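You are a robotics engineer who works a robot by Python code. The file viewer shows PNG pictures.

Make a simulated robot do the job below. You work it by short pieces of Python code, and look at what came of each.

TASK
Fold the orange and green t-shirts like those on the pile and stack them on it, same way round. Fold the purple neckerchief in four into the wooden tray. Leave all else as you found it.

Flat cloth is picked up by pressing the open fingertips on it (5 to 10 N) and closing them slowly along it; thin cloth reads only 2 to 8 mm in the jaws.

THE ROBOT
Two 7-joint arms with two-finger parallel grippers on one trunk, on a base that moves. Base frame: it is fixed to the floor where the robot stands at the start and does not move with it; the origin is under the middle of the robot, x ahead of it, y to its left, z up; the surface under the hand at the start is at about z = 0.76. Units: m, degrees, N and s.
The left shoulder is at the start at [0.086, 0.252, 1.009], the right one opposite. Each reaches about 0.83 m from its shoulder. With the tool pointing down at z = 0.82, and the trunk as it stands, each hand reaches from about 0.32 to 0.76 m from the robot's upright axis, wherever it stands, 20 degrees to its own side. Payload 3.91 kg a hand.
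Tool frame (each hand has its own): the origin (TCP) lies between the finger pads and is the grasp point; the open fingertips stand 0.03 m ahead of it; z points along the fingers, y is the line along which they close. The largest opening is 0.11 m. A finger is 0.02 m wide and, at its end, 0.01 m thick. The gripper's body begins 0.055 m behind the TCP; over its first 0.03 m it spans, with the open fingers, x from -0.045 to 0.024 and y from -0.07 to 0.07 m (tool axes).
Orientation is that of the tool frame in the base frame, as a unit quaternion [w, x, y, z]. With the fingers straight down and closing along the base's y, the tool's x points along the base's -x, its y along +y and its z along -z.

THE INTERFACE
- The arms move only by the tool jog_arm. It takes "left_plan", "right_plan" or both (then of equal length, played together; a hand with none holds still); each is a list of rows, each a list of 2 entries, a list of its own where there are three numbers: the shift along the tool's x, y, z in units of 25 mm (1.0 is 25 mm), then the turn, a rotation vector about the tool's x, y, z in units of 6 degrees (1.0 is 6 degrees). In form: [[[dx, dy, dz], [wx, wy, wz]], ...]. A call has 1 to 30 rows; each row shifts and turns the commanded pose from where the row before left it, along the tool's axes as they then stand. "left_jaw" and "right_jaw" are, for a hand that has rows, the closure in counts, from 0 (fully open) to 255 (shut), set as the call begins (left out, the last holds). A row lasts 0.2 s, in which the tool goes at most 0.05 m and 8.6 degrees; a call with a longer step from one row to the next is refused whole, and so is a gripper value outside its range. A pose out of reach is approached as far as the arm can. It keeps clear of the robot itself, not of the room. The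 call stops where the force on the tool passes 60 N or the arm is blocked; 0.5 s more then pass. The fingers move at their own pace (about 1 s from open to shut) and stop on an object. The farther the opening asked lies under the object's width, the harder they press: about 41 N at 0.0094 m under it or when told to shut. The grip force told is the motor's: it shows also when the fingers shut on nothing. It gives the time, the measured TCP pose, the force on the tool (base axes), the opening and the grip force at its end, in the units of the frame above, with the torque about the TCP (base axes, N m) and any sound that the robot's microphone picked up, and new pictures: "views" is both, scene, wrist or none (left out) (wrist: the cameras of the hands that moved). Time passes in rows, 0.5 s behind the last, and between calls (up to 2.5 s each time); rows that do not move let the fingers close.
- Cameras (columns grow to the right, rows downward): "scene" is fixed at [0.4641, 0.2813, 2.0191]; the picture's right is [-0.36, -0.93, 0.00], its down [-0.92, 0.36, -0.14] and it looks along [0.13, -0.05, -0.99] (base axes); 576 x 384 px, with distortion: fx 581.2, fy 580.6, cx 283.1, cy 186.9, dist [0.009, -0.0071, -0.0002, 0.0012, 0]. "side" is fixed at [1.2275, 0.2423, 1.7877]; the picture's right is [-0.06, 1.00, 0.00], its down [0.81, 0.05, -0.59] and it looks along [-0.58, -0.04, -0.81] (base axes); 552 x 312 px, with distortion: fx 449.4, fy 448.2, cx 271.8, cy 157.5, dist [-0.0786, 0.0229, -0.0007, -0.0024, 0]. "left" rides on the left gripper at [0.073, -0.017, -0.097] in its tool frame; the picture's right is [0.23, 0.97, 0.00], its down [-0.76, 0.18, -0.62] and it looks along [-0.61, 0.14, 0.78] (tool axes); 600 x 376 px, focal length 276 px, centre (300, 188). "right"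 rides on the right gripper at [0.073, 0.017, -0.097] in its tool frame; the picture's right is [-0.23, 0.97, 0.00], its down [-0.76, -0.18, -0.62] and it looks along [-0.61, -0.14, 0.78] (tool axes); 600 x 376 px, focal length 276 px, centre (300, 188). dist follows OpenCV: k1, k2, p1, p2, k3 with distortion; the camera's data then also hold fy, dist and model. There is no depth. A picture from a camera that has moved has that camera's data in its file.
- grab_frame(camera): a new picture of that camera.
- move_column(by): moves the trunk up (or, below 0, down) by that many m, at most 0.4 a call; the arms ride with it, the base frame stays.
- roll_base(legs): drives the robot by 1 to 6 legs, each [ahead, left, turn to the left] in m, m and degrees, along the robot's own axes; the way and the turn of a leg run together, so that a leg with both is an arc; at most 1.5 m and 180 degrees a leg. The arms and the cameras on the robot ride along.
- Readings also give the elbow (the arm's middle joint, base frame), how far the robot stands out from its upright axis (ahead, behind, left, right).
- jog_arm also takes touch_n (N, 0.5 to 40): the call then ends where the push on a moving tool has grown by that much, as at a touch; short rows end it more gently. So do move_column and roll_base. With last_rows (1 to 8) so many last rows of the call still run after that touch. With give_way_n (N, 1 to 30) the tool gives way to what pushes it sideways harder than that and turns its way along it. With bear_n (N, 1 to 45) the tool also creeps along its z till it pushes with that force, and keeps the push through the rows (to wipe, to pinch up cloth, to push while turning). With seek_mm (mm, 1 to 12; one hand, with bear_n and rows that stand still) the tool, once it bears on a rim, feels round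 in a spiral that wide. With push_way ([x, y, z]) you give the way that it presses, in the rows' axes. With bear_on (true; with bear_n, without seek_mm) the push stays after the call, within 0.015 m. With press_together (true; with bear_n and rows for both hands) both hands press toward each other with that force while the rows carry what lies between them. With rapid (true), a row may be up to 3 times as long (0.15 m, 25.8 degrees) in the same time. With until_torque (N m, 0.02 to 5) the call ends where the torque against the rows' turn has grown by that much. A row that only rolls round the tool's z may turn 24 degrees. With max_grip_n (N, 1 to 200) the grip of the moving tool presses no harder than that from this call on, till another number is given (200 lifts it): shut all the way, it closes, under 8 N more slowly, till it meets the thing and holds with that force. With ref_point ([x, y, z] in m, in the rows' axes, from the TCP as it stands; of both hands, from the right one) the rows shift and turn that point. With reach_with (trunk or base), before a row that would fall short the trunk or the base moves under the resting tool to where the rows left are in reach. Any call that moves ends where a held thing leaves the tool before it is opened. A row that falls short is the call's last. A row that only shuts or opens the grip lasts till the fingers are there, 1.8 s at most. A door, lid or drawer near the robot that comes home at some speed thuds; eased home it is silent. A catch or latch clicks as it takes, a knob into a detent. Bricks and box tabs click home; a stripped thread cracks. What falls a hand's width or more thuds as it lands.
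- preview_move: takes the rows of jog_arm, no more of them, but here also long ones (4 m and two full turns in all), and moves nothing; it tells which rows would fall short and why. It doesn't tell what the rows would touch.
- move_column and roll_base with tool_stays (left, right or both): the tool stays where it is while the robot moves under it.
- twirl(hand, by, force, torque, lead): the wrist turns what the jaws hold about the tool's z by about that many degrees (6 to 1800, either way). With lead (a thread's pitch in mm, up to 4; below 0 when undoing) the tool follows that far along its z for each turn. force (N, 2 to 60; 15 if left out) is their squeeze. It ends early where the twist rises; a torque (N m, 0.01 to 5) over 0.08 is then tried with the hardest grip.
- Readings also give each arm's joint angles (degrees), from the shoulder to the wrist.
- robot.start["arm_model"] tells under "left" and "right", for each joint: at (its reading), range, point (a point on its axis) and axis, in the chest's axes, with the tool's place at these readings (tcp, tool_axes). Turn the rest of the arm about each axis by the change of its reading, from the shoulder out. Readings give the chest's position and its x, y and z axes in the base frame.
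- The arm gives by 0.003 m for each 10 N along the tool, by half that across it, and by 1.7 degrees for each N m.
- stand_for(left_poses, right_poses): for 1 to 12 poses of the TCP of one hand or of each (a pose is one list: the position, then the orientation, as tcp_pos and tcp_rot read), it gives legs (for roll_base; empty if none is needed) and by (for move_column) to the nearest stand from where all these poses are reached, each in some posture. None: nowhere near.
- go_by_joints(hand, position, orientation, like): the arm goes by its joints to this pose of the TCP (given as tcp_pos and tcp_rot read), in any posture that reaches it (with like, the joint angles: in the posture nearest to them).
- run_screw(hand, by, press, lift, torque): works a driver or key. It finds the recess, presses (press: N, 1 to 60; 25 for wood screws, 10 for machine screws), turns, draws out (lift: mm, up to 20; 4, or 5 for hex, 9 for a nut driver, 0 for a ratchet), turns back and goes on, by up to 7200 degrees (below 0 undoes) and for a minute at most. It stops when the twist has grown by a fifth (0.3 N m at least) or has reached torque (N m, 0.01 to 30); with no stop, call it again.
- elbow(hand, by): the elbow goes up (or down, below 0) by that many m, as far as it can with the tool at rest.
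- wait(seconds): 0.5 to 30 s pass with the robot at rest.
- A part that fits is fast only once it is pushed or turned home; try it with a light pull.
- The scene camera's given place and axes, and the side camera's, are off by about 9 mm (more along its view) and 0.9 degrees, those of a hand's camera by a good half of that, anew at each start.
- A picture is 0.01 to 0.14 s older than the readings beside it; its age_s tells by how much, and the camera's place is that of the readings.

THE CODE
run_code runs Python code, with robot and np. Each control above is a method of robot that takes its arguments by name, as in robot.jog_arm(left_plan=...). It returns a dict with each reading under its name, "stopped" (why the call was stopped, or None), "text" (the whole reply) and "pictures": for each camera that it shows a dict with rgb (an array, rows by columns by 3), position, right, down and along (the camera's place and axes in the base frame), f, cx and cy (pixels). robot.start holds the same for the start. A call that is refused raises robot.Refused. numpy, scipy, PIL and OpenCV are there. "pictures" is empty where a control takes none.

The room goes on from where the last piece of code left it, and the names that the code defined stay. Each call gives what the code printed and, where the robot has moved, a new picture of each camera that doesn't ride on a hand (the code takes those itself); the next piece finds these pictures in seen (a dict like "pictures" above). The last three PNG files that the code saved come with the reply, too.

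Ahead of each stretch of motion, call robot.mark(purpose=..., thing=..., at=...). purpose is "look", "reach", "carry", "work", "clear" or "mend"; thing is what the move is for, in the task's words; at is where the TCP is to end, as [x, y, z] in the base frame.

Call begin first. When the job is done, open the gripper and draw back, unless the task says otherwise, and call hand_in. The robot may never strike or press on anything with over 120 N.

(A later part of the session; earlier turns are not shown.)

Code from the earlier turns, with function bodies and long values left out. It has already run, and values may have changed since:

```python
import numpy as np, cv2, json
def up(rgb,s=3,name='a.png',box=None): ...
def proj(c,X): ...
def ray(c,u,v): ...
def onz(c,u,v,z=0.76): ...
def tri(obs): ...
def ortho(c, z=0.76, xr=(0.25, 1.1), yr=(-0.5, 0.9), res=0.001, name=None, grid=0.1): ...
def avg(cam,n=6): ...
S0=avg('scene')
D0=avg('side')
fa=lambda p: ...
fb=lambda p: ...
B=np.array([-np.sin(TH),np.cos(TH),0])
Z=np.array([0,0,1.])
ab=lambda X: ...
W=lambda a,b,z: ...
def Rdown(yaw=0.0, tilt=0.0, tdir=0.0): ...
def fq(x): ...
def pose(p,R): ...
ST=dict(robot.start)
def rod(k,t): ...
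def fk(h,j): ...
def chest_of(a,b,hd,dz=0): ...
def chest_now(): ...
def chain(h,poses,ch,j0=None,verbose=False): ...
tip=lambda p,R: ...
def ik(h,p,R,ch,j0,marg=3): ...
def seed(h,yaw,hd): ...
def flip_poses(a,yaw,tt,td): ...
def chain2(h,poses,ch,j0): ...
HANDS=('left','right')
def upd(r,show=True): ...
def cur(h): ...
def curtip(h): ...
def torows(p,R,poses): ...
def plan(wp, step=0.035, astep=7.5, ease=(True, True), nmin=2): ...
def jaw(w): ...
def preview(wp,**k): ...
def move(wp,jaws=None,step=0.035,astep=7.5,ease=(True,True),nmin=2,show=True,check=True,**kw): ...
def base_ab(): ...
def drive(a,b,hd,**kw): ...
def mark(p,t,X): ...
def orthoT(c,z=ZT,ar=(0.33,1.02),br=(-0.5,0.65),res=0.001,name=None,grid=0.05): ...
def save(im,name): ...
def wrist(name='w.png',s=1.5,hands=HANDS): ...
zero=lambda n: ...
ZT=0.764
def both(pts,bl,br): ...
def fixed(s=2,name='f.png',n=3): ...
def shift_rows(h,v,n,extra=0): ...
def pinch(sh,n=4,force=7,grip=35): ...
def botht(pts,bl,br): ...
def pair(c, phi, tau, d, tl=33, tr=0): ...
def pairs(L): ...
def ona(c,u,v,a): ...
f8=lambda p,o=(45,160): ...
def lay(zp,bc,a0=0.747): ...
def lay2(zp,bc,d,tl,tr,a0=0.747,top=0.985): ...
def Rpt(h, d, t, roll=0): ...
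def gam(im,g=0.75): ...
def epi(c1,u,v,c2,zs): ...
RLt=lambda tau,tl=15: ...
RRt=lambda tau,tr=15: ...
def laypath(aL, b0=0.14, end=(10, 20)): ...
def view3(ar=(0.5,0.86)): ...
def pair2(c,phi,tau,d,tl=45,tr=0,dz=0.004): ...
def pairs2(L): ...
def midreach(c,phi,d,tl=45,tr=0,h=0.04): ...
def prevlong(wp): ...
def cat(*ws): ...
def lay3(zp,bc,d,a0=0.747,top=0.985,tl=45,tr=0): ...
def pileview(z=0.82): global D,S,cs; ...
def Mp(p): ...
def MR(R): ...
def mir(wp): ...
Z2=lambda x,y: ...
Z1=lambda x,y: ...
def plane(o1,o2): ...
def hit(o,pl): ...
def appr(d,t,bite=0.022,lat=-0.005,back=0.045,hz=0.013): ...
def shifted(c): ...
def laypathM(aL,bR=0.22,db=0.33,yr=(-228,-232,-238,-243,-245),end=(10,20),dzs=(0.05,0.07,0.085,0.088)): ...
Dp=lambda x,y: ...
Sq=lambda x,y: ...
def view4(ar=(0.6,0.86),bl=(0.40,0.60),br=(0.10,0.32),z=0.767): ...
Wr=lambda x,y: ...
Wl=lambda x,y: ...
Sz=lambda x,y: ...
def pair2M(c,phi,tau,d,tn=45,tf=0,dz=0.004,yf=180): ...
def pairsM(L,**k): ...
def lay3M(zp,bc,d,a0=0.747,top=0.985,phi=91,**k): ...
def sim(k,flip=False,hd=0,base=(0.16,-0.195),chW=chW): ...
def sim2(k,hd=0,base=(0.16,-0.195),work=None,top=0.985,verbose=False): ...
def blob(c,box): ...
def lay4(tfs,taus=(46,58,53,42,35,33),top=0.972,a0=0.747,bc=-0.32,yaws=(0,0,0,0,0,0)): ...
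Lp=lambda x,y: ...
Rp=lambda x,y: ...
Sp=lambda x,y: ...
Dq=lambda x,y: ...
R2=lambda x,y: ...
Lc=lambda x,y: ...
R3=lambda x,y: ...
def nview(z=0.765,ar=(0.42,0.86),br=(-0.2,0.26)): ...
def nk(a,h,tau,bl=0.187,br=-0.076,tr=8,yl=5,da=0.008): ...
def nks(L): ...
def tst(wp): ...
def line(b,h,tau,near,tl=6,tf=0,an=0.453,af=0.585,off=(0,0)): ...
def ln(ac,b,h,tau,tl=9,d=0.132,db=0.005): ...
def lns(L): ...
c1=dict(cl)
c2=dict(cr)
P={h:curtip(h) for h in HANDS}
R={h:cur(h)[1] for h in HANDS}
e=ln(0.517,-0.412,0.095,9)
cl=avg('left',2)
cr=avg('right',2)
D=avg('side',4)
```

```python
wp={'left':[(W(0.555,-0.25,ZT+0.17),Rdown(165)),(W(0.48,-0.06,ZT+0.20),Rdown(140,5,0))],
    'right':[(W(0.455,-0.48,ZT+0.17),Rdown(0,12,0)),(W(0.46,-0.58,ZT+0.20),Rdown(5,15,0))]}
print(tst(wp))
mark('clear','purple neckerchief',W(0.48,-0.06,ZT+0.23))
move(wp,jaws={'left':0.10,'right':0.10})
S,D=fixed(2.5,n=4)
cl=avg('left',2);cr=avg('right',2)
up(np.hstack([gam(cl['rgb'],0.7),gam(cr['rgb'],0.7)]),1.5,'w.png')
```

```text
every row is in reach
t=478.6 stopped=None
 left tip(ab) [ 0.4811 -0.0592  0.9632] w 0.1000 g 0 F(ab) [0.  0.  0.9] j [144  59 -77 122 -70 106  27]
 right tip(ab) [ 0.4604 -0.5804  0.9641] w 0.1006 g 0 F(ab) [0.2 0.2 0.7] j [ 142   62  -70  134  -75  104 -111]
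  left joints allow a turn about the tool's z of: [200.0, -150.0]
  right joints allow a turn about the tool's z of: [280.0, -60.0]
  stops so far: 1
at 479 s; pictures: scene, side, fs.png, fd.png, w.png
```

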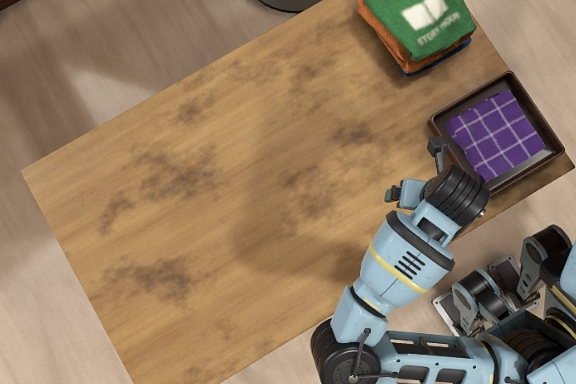

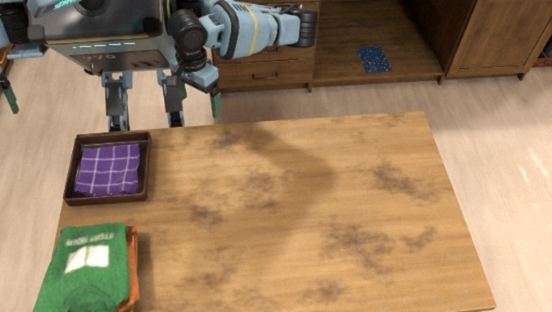

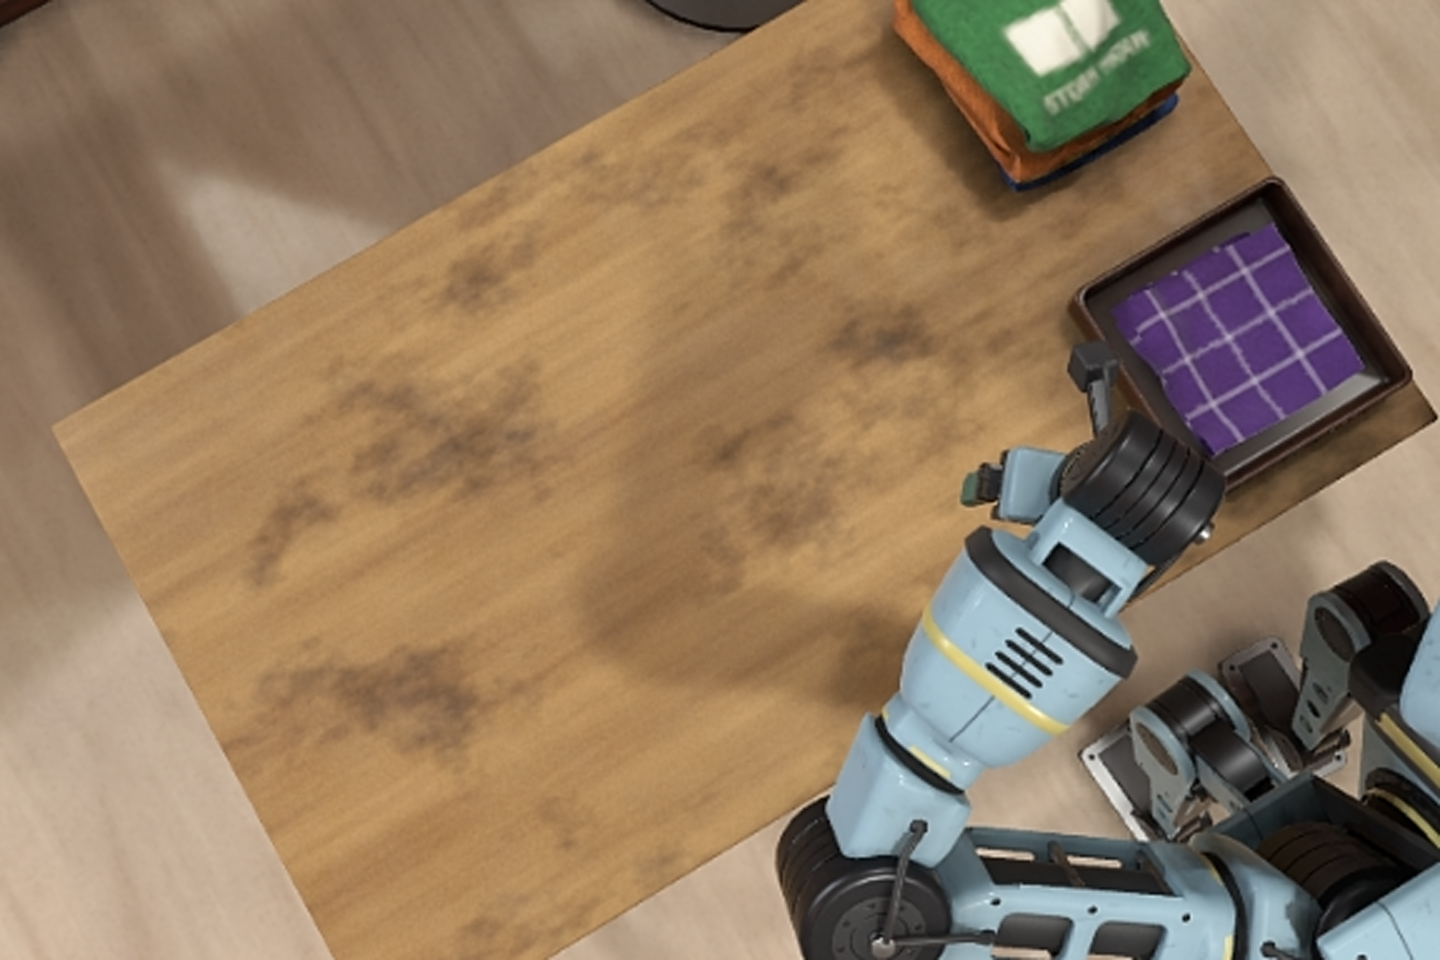

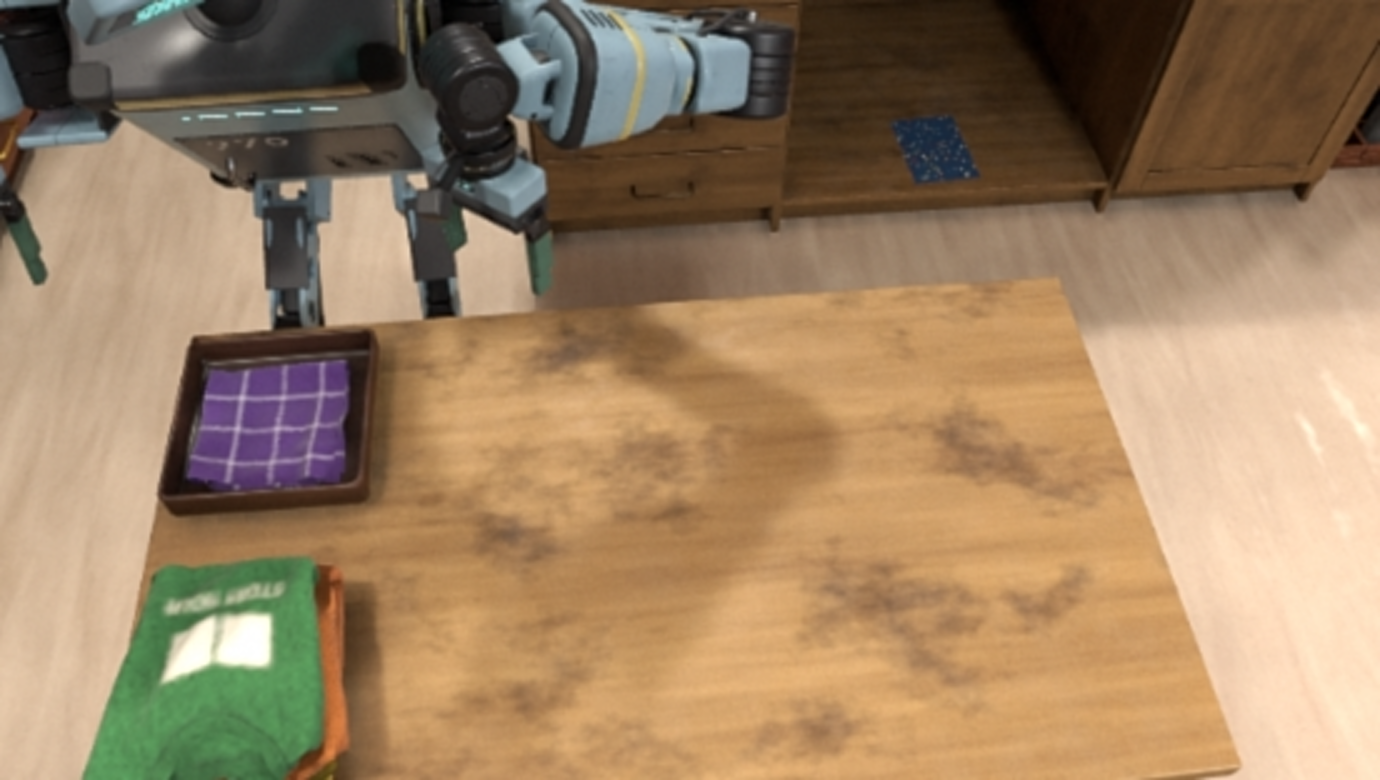

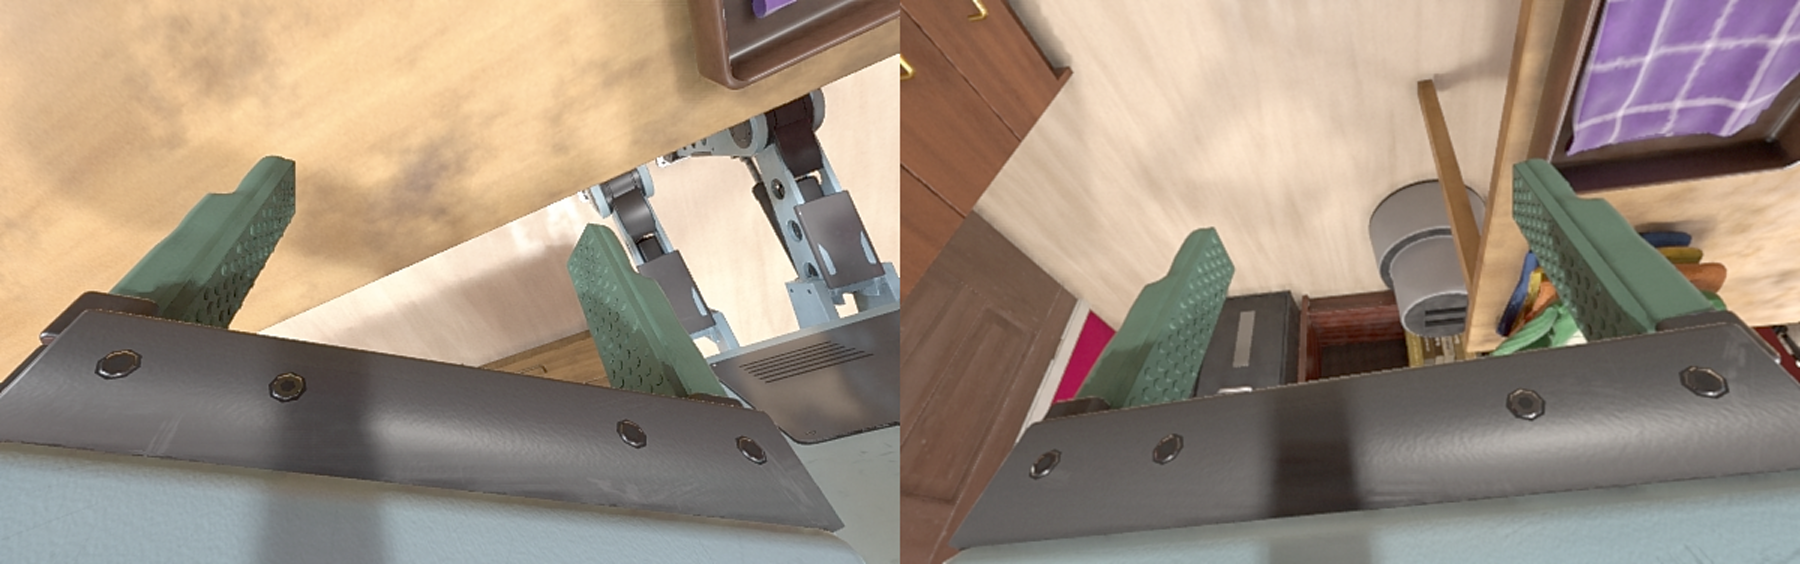

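```python
S=avg('scene',5);D=avg('side',5)
save(np.hstack([orthoT(S,0.775,ar=(0.38,0.66),br=(-0.48,-0.2),res=0.0004,grid=0.02),orthoT(D,0.775,ar=(0.38,0.66),br=(-0.48,-0.2),res=0.0004,grid=0.02)]),'o.png')
up(np.hstack([D0['rgb'][115:312,25:175],D['rgb'][115:312,25:175]]),5,'a.png')
up(np.hstack([S0['rgb'][0:210,345:576],S['rgb'][0:210,345:576]]),3.5,'b.png')
```

```text
at 479 s; pictures: o.png, a.png, b.png
```

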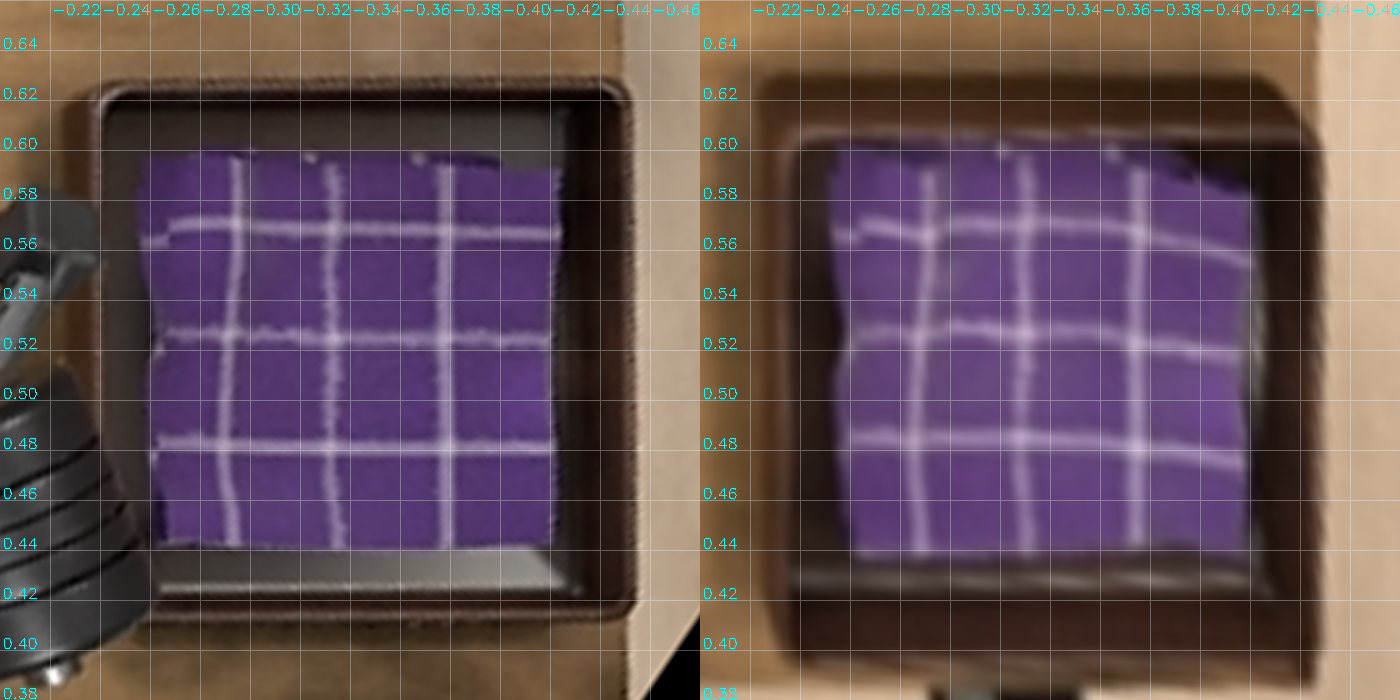

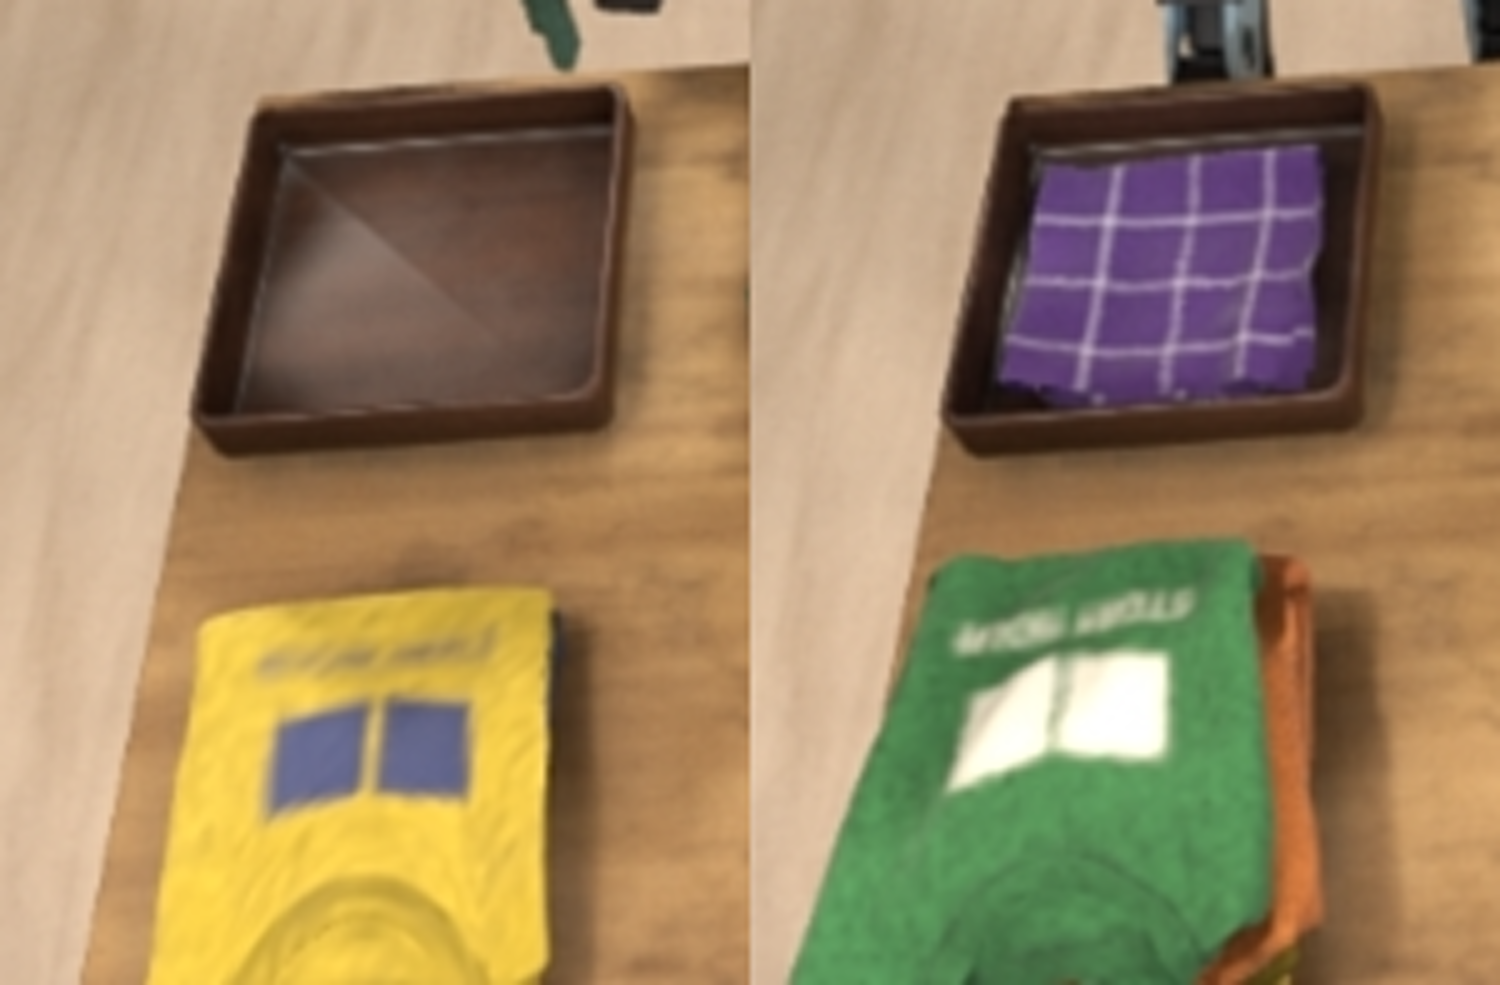

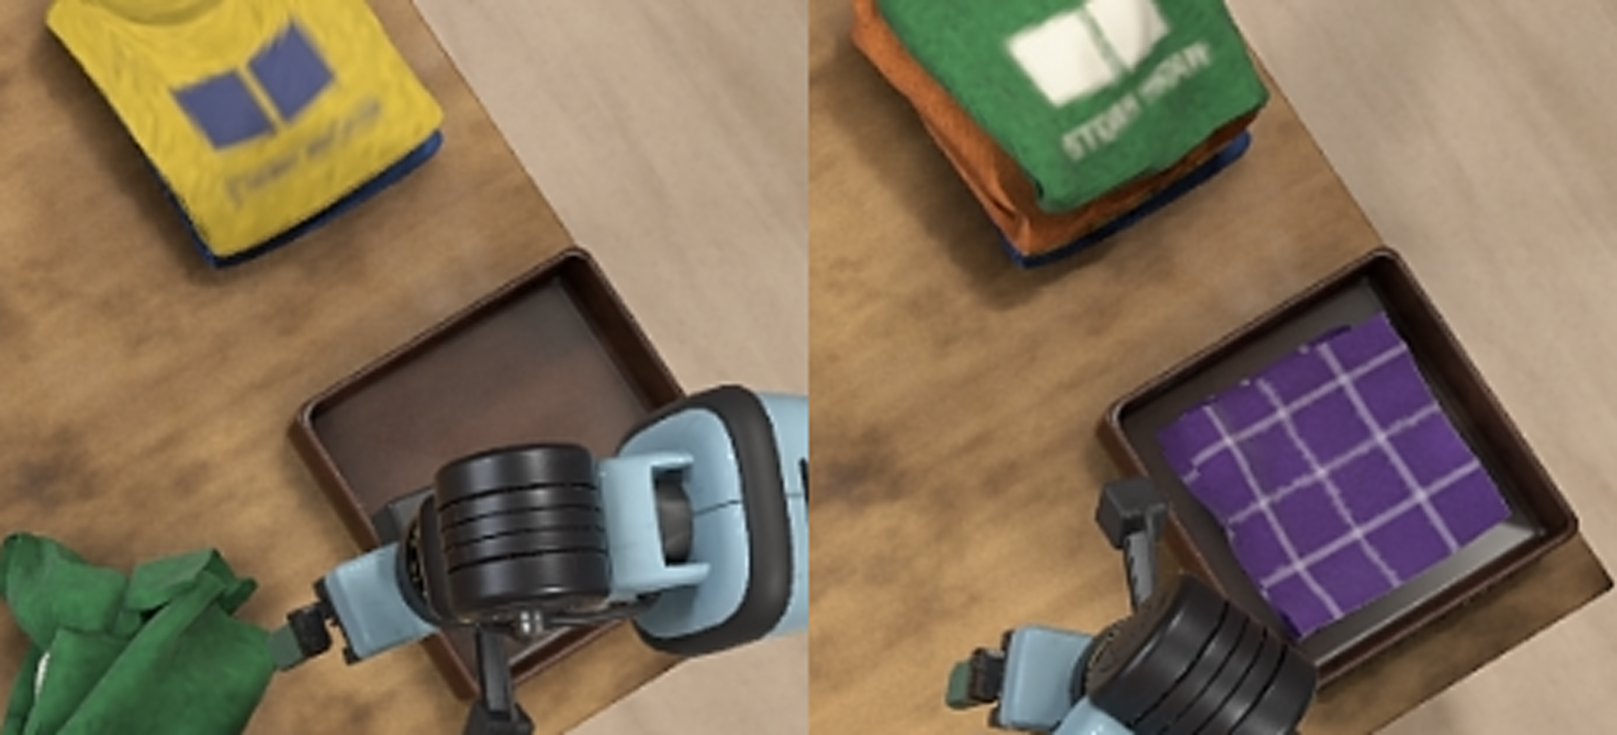

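Request:
hand_in()

```text
Handed in.
```

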